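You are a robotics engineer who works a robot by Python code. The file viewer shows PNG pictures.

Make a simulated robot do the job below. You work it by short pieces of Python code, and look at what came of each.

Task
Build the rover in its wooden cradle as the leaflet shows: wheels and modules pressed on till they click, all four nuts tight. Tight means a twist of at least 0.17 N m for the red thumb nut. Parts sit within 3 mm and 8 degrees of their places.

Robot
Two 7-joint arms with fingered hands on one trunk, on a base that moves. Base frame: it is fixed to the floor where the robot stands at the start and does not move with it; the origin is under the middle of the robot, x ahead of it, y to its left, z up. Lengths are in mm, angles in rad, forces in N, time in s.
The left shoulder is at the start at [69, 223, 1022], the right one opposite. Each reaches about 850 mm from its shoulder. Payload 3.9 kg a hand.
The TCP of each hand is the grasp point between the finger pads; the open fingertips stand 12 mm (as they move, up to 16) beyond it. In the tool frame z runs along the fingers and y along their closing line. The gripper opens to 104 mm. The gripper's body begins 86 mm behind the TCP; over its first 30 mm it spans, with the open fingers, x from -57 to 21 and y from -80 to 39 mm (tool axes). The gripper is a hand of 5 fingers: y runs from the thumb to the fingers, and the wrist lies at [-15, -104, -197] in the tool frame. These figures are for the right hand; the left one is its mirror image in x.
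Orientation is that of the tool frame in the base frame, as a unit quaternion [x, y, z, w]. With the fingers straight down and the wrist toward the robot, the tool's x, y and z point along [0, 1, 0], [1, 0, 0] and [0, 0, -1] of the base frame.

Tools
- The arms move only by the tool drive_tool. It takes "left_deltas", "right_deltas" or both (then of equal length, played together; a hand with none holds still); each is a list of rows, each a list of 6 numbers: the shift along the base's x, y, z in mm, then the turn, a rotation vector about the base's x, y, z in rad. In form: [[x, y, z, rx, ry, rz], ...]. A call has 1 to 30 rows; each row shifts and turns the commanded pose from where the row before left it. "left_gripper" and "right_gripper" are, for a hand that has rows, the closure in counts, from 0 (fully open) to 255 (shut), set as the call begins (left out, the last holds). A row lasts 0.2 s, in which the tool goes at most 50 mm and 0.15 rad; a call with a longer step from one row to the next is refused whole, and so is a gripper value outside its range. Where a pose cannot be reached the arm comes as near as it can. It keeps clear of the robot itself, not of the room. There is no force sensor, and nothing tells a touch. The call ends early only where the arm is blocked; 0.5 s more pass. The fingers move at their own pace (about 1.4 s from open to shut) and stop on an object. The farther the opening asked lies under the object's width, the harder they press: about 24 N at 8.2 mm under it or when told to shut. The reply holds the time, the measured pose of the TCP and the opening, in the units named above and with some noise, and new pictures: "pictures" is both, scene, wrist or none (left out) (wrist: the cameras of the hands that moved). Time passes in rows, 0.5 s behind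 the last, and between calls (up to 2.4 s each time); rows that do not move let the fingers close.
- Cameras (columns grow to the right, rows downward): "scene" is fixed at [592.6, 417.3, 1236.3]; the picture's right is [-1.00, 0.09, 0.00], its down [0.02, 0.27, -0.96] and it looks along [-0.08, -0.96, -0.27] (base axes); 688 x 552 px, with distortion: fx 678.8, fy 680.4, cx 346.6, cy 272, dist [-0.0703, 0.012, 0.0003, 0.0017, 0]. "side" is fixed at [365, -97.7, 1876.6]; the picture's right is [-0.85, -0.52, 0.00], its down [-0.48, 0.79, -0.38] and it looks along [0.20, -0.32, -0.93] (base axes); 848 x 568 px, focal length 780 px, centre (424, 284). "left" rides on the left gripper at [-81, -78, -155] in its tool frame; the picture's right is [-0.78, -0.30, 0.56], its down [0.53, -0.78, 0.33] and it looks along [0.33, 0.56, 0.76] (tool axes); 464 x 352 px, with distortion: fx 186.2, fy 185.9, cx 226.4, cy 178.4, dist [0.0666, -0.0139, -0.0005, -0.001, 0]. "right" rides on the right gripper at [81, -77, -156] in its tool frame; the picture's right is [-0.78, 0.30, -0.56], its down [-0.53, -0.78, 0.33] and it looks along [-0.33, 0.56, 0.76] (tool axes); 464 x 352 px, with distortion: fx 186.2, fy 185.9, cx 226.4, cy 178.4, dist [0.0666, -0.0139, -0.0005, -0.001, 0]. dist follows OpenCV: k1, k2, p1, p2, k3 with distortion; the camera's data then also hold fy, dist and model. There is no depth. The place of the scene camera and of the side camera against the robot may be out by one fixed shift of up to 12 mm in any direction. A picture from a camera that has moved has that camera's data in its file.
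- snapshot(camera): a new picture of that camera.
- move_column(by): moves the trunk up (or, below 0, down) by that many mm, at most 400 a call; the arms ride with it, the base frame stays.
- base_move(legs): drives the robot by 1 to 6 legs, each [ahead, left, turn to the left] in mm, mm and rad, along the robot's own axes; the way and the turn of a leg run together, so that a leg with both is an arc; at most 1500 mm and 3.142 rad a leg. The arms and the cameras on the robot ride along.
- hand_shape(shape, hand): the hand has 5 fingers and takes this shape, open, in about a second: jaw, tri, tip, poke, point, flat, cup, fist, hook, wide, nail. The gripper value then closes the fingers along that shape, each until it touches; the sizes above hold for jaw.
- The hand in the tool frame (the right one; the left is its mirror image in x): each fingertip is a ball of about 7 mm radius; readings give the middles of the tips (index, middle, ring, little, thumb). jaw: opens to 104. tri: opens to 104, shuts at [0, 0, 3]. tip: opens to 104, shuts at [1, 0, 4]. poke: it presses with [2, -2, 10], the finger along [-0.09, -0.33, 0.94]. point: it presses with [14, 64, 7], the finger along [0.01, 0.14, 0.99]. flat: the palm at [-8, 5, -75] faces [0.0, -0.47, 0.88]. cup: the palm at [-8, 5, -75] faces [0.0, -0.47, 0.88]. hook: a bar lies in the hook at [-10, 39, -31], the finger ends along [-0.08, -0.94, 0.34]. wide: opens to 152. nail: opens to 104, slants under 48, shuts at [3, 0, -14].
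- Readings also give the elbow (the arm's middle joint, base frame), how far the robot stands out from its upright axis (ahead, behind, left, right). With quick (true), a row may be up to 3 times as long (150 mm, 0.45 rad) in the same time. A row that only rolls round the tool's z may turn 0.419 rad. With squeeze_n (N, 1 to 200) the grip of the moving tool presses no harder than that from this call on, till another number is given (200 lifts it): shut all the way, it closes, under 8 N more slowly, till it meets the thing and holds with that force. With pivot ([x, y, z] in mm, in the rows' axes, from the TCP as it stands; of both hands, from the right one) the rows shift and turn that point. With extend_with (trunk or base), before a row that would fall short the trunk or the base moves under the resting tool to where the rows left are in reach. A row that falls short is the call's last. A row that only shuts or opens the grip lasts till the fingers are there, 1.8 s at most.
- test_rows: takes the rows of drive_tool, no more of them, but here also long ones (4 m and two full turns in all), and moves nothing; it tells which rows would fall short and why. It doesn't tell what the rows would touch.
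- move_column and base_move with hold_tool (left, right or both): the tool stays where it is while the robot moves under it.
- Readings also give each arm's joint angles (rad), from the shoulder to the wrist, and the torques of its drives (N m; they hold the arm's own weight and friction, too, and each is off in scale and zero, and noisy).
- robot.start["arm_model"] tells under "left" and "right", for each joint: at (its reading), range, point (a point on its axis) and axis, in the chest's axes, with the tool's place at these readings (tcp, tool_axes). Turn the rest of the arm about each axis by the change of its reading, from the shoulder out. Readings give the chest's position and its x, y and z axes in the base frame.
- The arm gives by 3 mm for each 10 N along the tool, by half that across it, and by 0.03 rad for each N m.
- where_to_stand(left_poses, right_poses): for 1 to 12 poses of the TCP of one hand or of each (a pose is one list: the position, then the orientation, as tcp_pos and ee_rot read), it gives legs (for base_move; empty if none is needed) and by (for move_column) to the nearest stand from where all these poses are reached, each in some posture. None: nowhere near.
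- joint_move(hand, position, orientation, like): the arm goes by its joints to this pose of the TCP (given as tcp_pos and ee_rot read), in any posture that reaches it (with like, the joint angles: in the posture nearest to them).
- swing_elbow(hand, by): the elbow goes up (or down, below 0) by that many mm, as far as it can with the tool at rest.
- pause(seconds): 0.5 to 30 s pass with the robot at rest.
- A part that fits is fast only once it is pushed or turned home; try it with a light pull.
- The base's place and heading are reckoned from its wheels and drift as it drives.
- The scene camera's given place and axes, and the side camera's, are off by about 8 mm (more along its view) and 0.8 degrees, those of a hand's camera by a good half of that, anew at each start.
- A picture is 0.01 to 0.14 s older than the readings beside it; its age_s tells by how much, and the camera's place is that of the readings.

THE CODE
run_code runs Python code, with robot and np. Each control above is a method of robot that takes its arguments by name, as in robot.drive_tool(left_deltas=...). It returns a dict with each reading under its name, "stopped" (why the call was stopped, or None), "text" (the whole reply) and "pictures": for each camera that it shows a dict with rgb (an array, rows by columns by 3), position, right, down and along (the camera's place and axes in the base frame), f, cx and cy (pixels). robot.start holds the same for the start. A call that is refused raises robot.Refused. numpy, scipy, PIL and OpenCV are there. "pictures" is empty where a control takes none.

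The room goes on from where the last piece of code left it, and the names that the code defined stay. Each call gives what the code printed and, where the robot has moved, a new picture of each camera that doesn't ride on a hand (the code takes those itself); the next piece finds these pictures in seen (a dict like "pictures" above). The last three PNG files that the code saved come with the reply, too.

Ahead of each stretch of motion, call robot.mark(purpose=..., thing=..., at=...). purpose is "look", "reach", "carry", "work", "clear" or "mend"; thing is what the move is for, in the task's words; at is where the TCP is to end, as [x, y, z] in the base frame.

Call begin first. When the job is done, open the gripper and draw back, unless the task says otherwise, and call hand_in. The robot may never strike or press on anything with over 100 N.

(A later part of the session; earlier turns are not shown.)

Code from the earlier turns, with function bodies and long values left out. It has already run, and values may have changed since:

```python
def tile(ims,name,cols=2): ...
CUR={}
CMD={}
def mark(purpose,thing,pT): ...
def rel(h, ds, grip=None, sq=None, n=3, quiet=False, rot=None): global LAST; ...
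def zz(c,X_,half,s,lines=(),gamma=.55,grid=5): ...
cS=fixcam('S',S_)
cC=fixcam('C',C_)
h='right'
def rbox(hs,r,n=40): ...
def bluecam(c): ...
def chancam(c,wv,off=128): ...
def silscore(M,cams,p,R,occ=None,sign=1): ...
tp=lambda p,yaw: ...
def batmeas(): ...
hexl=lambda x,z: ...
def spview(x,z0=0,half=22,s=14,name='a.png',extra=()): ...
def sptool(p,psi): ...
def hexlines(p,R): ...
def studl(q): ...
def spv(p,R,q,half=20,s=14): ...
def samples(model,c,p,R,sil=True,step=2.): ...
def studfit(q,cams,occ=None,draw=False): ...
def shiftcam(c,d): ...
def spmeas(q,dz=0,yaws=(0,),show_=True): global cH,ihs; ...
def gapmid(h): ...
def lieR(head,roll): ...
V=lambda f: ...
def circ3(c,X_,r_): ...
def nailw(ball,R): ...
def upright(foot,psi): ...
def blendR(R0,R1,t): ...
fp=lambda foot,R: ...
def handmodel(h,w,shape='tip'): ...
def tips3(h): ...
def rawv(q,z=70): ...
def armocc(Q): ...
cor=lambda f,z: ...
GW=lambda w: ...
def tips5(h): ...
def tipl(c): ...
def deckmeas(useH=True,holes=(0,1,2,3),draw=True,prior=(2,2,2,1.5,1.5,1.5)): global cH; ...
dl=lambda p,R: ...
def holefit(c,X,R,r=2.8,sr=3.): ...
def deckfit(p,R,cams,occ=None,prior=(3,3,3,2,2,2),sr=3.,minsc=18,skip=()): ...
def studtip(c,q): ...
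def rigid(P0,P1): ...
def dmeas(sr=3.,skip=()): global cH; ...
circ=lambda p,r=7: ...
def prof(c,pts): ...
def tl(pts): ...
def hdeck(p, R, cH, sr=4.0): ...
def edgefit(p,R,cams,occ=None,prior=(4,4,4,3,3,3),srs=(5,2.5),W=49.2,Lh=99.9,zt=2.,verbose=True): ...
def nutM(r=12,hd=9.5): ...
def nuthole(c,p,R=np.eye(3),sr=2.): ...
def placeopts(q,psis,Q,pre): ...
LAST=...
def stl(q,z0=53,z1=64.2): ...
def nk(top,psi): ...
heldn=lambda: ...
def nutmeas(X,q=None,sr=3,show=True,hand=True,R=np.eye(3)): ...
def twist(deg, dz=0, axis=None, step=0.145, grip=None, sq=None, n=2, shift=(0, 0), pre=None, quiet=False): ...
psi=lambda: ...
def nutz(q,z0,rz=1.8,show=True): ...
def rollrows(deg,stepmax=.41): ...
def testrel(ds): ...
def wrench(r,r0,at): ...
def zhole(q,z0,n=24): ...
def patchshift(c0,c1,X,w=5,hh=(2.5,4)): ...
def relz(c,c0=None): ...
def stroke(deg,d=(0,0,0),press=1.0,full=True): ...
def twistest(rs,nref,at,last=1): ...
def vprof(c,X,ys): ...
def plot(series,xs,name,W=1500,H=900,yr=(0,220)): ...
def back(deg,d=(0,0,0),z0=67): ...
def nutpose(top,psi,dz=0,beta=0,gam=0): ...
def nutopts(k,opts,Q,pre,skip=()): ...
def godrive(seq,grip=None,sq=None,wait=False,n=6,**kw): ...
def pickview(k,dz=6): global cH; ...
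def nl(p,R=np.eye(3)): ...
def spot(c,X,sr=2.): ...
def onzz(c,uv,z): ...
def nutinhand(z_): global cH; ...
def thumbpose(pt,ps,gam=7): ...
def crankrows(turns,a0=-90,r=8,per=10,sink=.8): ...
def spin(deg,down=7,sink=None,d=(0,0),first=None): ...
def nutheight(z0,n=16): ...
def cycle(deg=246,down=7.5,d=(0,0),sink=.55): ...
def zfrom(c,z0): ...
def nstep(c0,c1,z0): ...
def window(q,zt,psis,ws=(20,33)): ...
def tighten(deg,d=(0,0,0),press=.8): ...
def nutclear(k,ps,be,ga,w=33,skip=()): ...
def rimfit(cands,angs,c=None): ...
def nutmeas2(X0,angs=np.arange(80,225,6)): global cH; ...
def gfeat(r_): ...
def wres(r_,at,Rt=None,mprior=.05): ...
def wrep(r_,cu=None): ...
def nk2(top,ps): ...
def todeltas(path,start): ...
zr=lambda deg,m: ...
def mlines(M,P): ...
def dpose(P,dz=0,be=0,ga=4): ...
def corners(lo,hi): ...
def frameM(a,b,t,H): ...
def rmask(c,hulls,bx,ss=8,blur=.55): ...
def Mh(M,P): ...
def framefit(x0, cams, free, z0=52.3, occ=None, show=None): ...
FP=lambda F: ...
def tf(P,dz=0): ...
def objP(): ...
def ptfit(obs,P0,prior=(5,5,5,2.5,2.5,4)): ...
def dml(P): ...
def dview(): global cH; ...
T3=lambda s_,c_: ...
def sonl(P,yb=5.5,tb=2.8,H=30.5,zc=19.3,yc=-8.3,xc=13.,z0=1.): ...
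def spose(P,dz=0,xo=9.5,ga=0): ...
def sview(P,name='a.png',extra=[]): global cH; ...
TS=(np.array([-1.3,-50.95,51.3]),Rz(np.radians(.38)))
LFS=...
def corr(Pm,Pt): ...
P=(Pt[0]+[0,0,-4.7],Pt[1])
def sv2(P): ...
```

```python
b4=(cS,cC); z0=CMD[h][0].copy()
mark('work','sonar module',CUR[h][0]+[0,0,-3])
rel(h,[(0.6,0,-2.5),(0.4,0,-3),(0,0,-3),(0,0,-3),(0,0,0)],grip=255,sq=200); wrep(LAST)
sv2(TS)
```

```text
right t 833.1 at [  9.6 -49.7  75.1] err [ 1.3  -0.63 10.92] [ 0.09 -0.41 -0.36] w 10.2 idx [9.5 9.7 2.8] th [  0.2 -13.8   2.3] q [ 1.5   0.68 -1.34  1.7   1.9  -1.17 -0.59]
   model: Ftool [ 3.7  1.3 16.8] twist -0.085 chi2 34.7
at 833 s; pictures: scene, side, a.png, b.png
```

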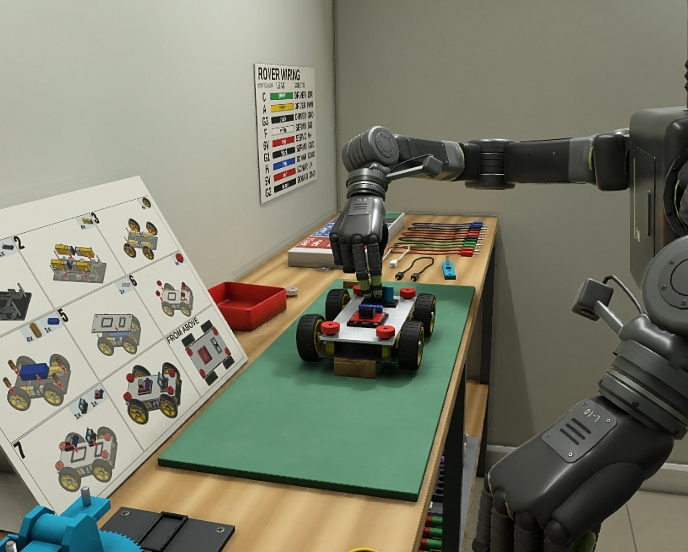

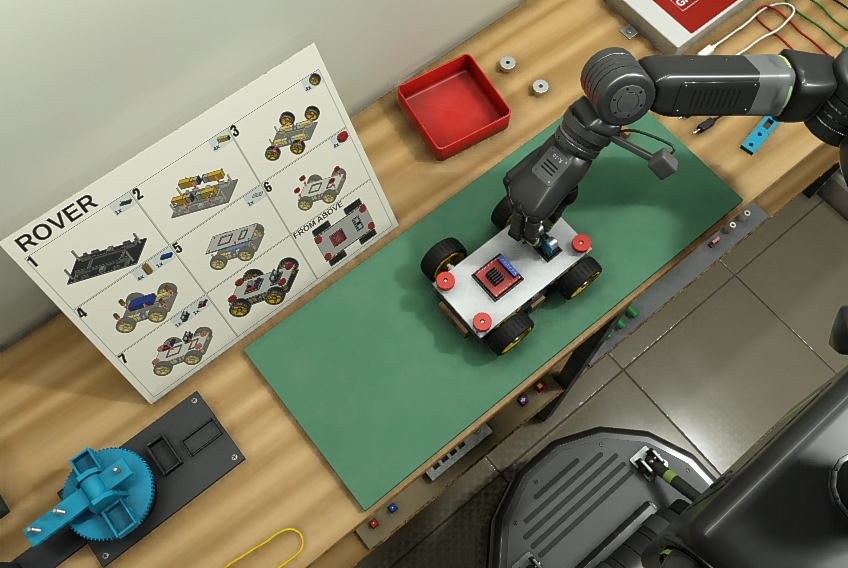

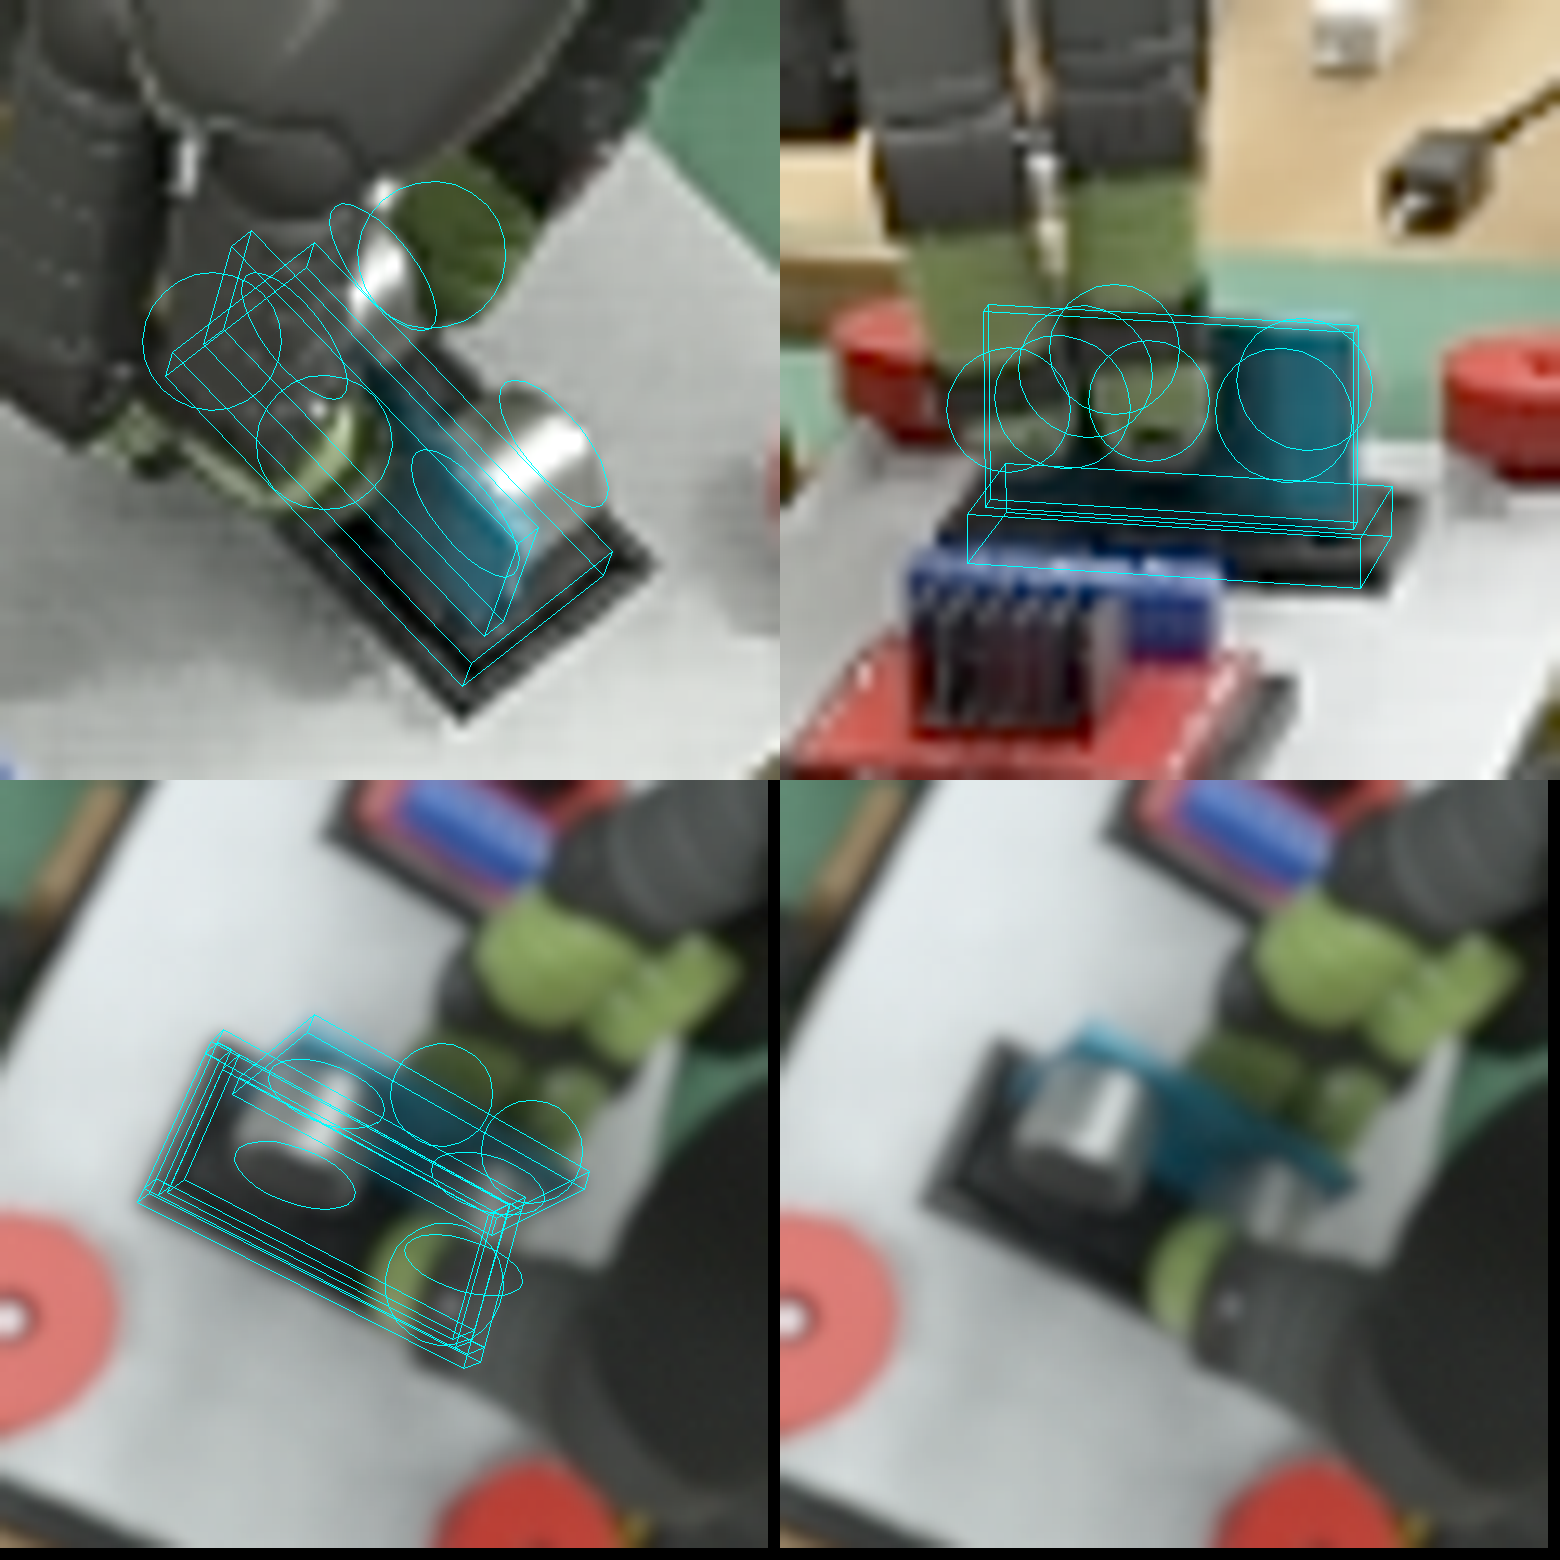

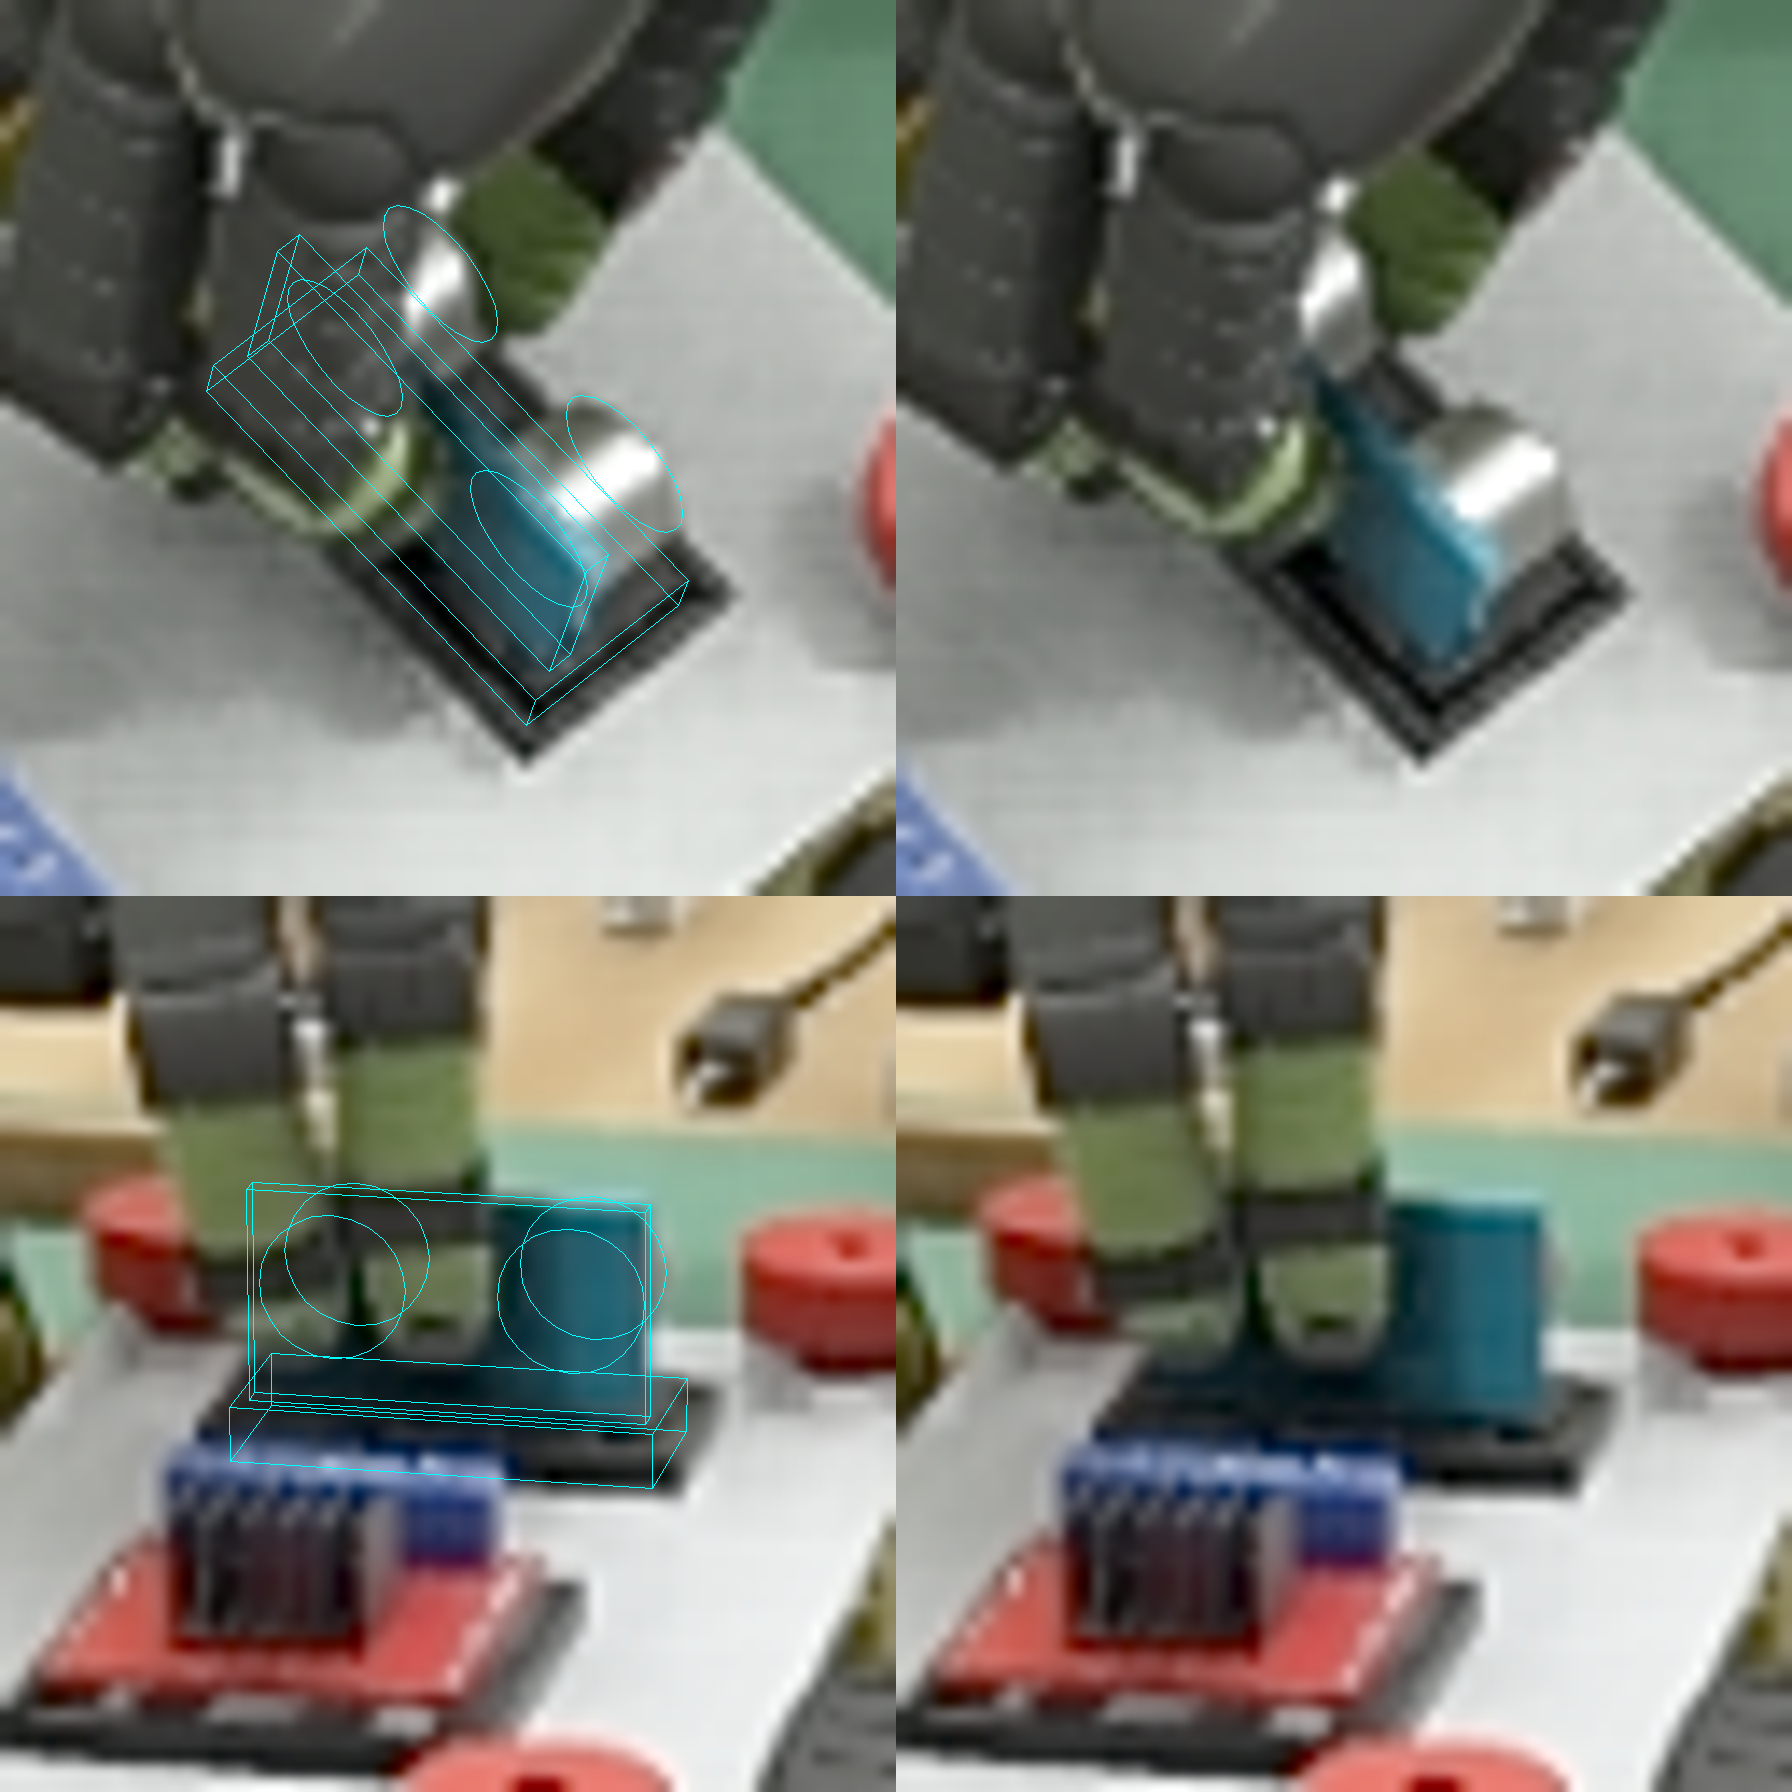

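```python
pr=(cS,cC)
mark('work','sonar module',CUR[h][0]+[0,0,1.5])
rel(h,[(0.2,0,5),(0.2,0,5),(0,0,3),(0,0,2.2)]); wrep(LAST)
sv2(TS)
```

```text
right t 834.1 at [  9.9 -49.6  77.7] err [ 1.17 -0.55 -1.73] [-0.26  0.03 -0.12] w 9.7 idx [9.5 9.7 2.8] th [  0.6 -14.2   1.8] q [ 1.5   0.68 -1.33  1.7   1.91 -1.18 -0.59]
   model: Ftool [ 2.7 -0.9 -1.7] twist -0.119 chi2 2.3
at 834 s; pictures: scene, side, a.png, b.png
```

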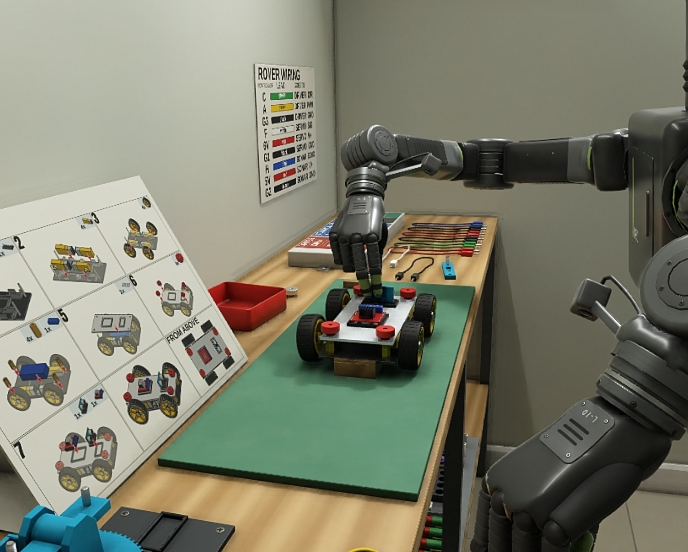

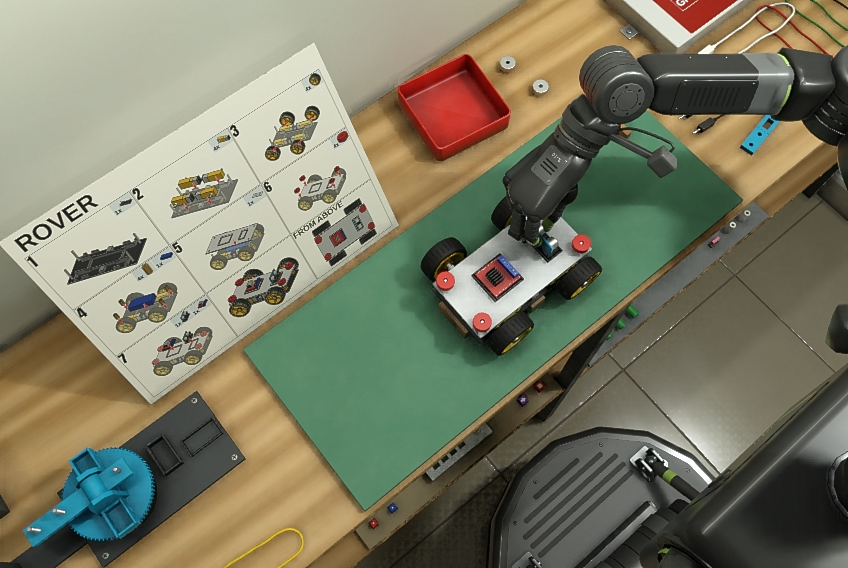

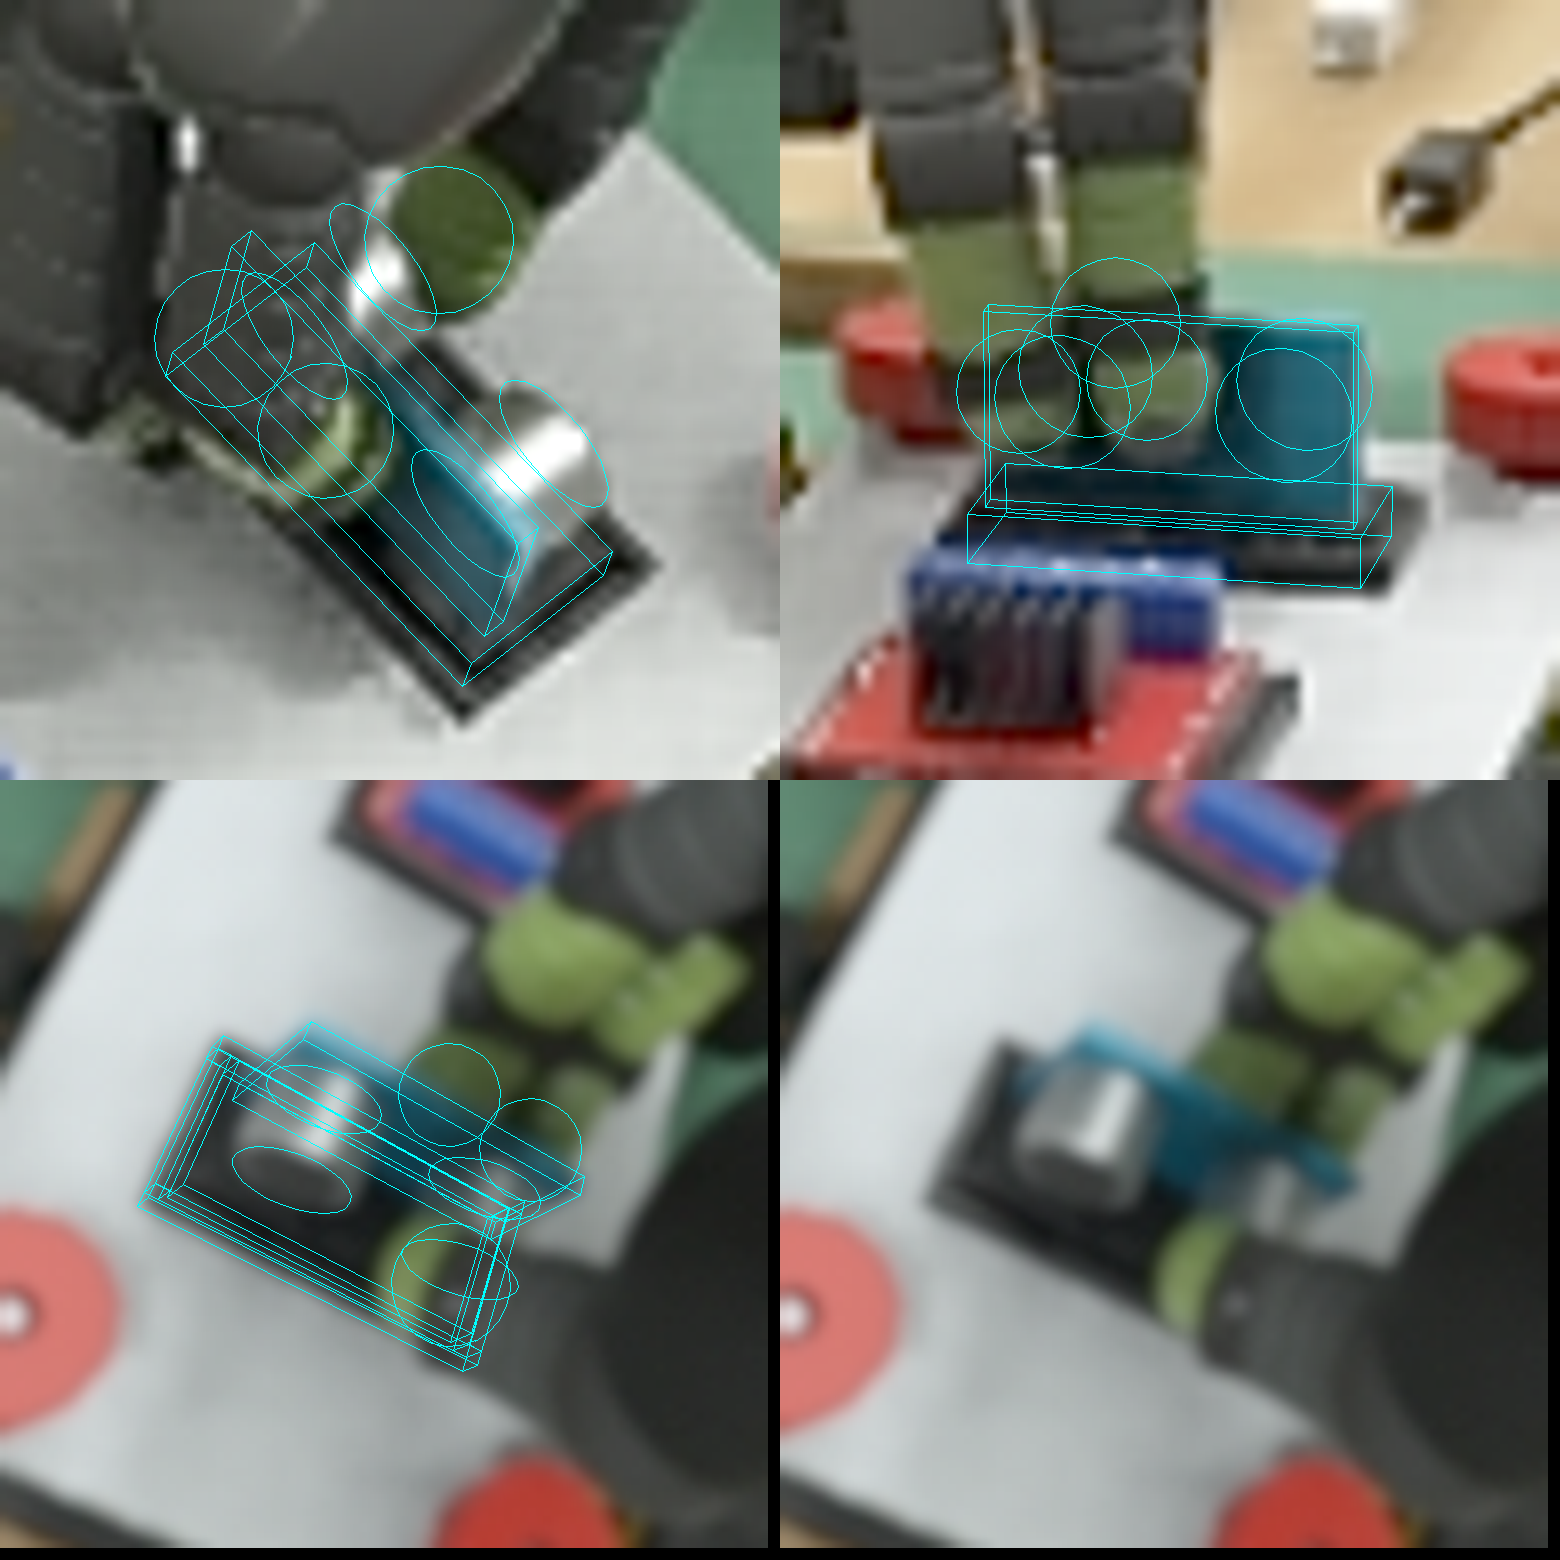

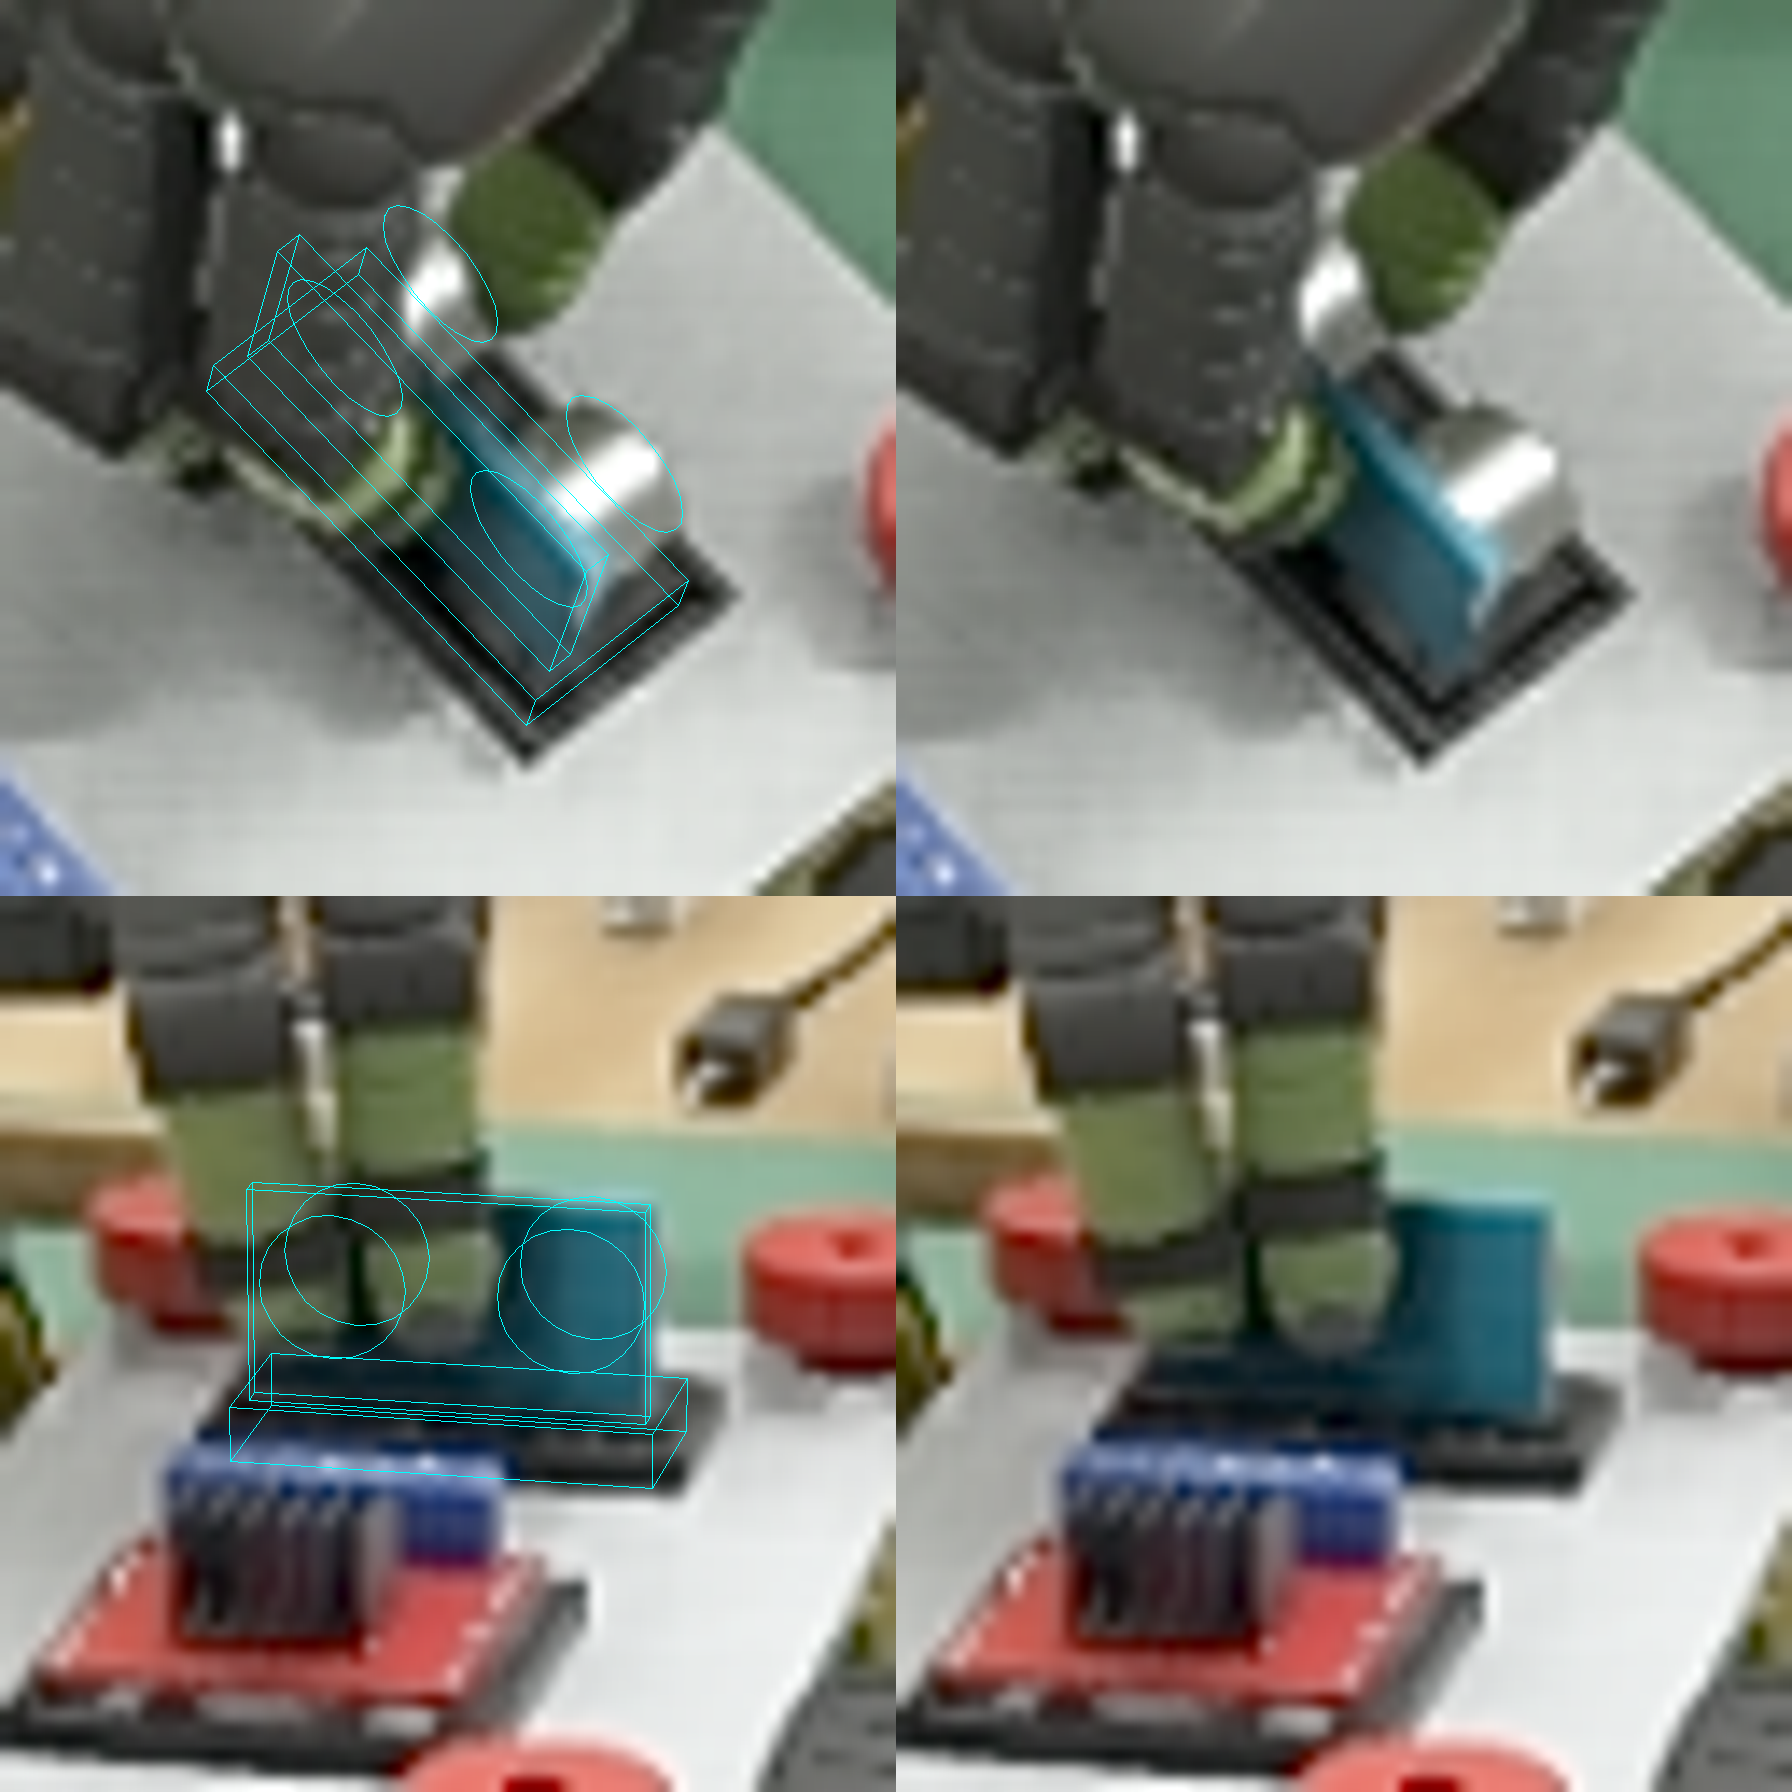

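```python
rel(h,[(1.2,0,0.8),(0.3,0,1.2)]); wrep(LAST)
sv2(TS)
```

```text
right t 834.6 at [ 10.  -49.7  78. ] err [-0.17 -0.63 -3.47] [-0.3   0.09 -0.03] w 8.9 idx [9.5 9.7 2.8] th [  0.6 -14.2   1.8] q [ 1.5   0.67 -1.33  1.69  1.91 -1.19 -0.59]
   model: Ftool [ 1.7 -1.1 -4.1] twist -0.027 chi2 4.7
at 835 s; pictures: scene, side, a.png, b.png
```

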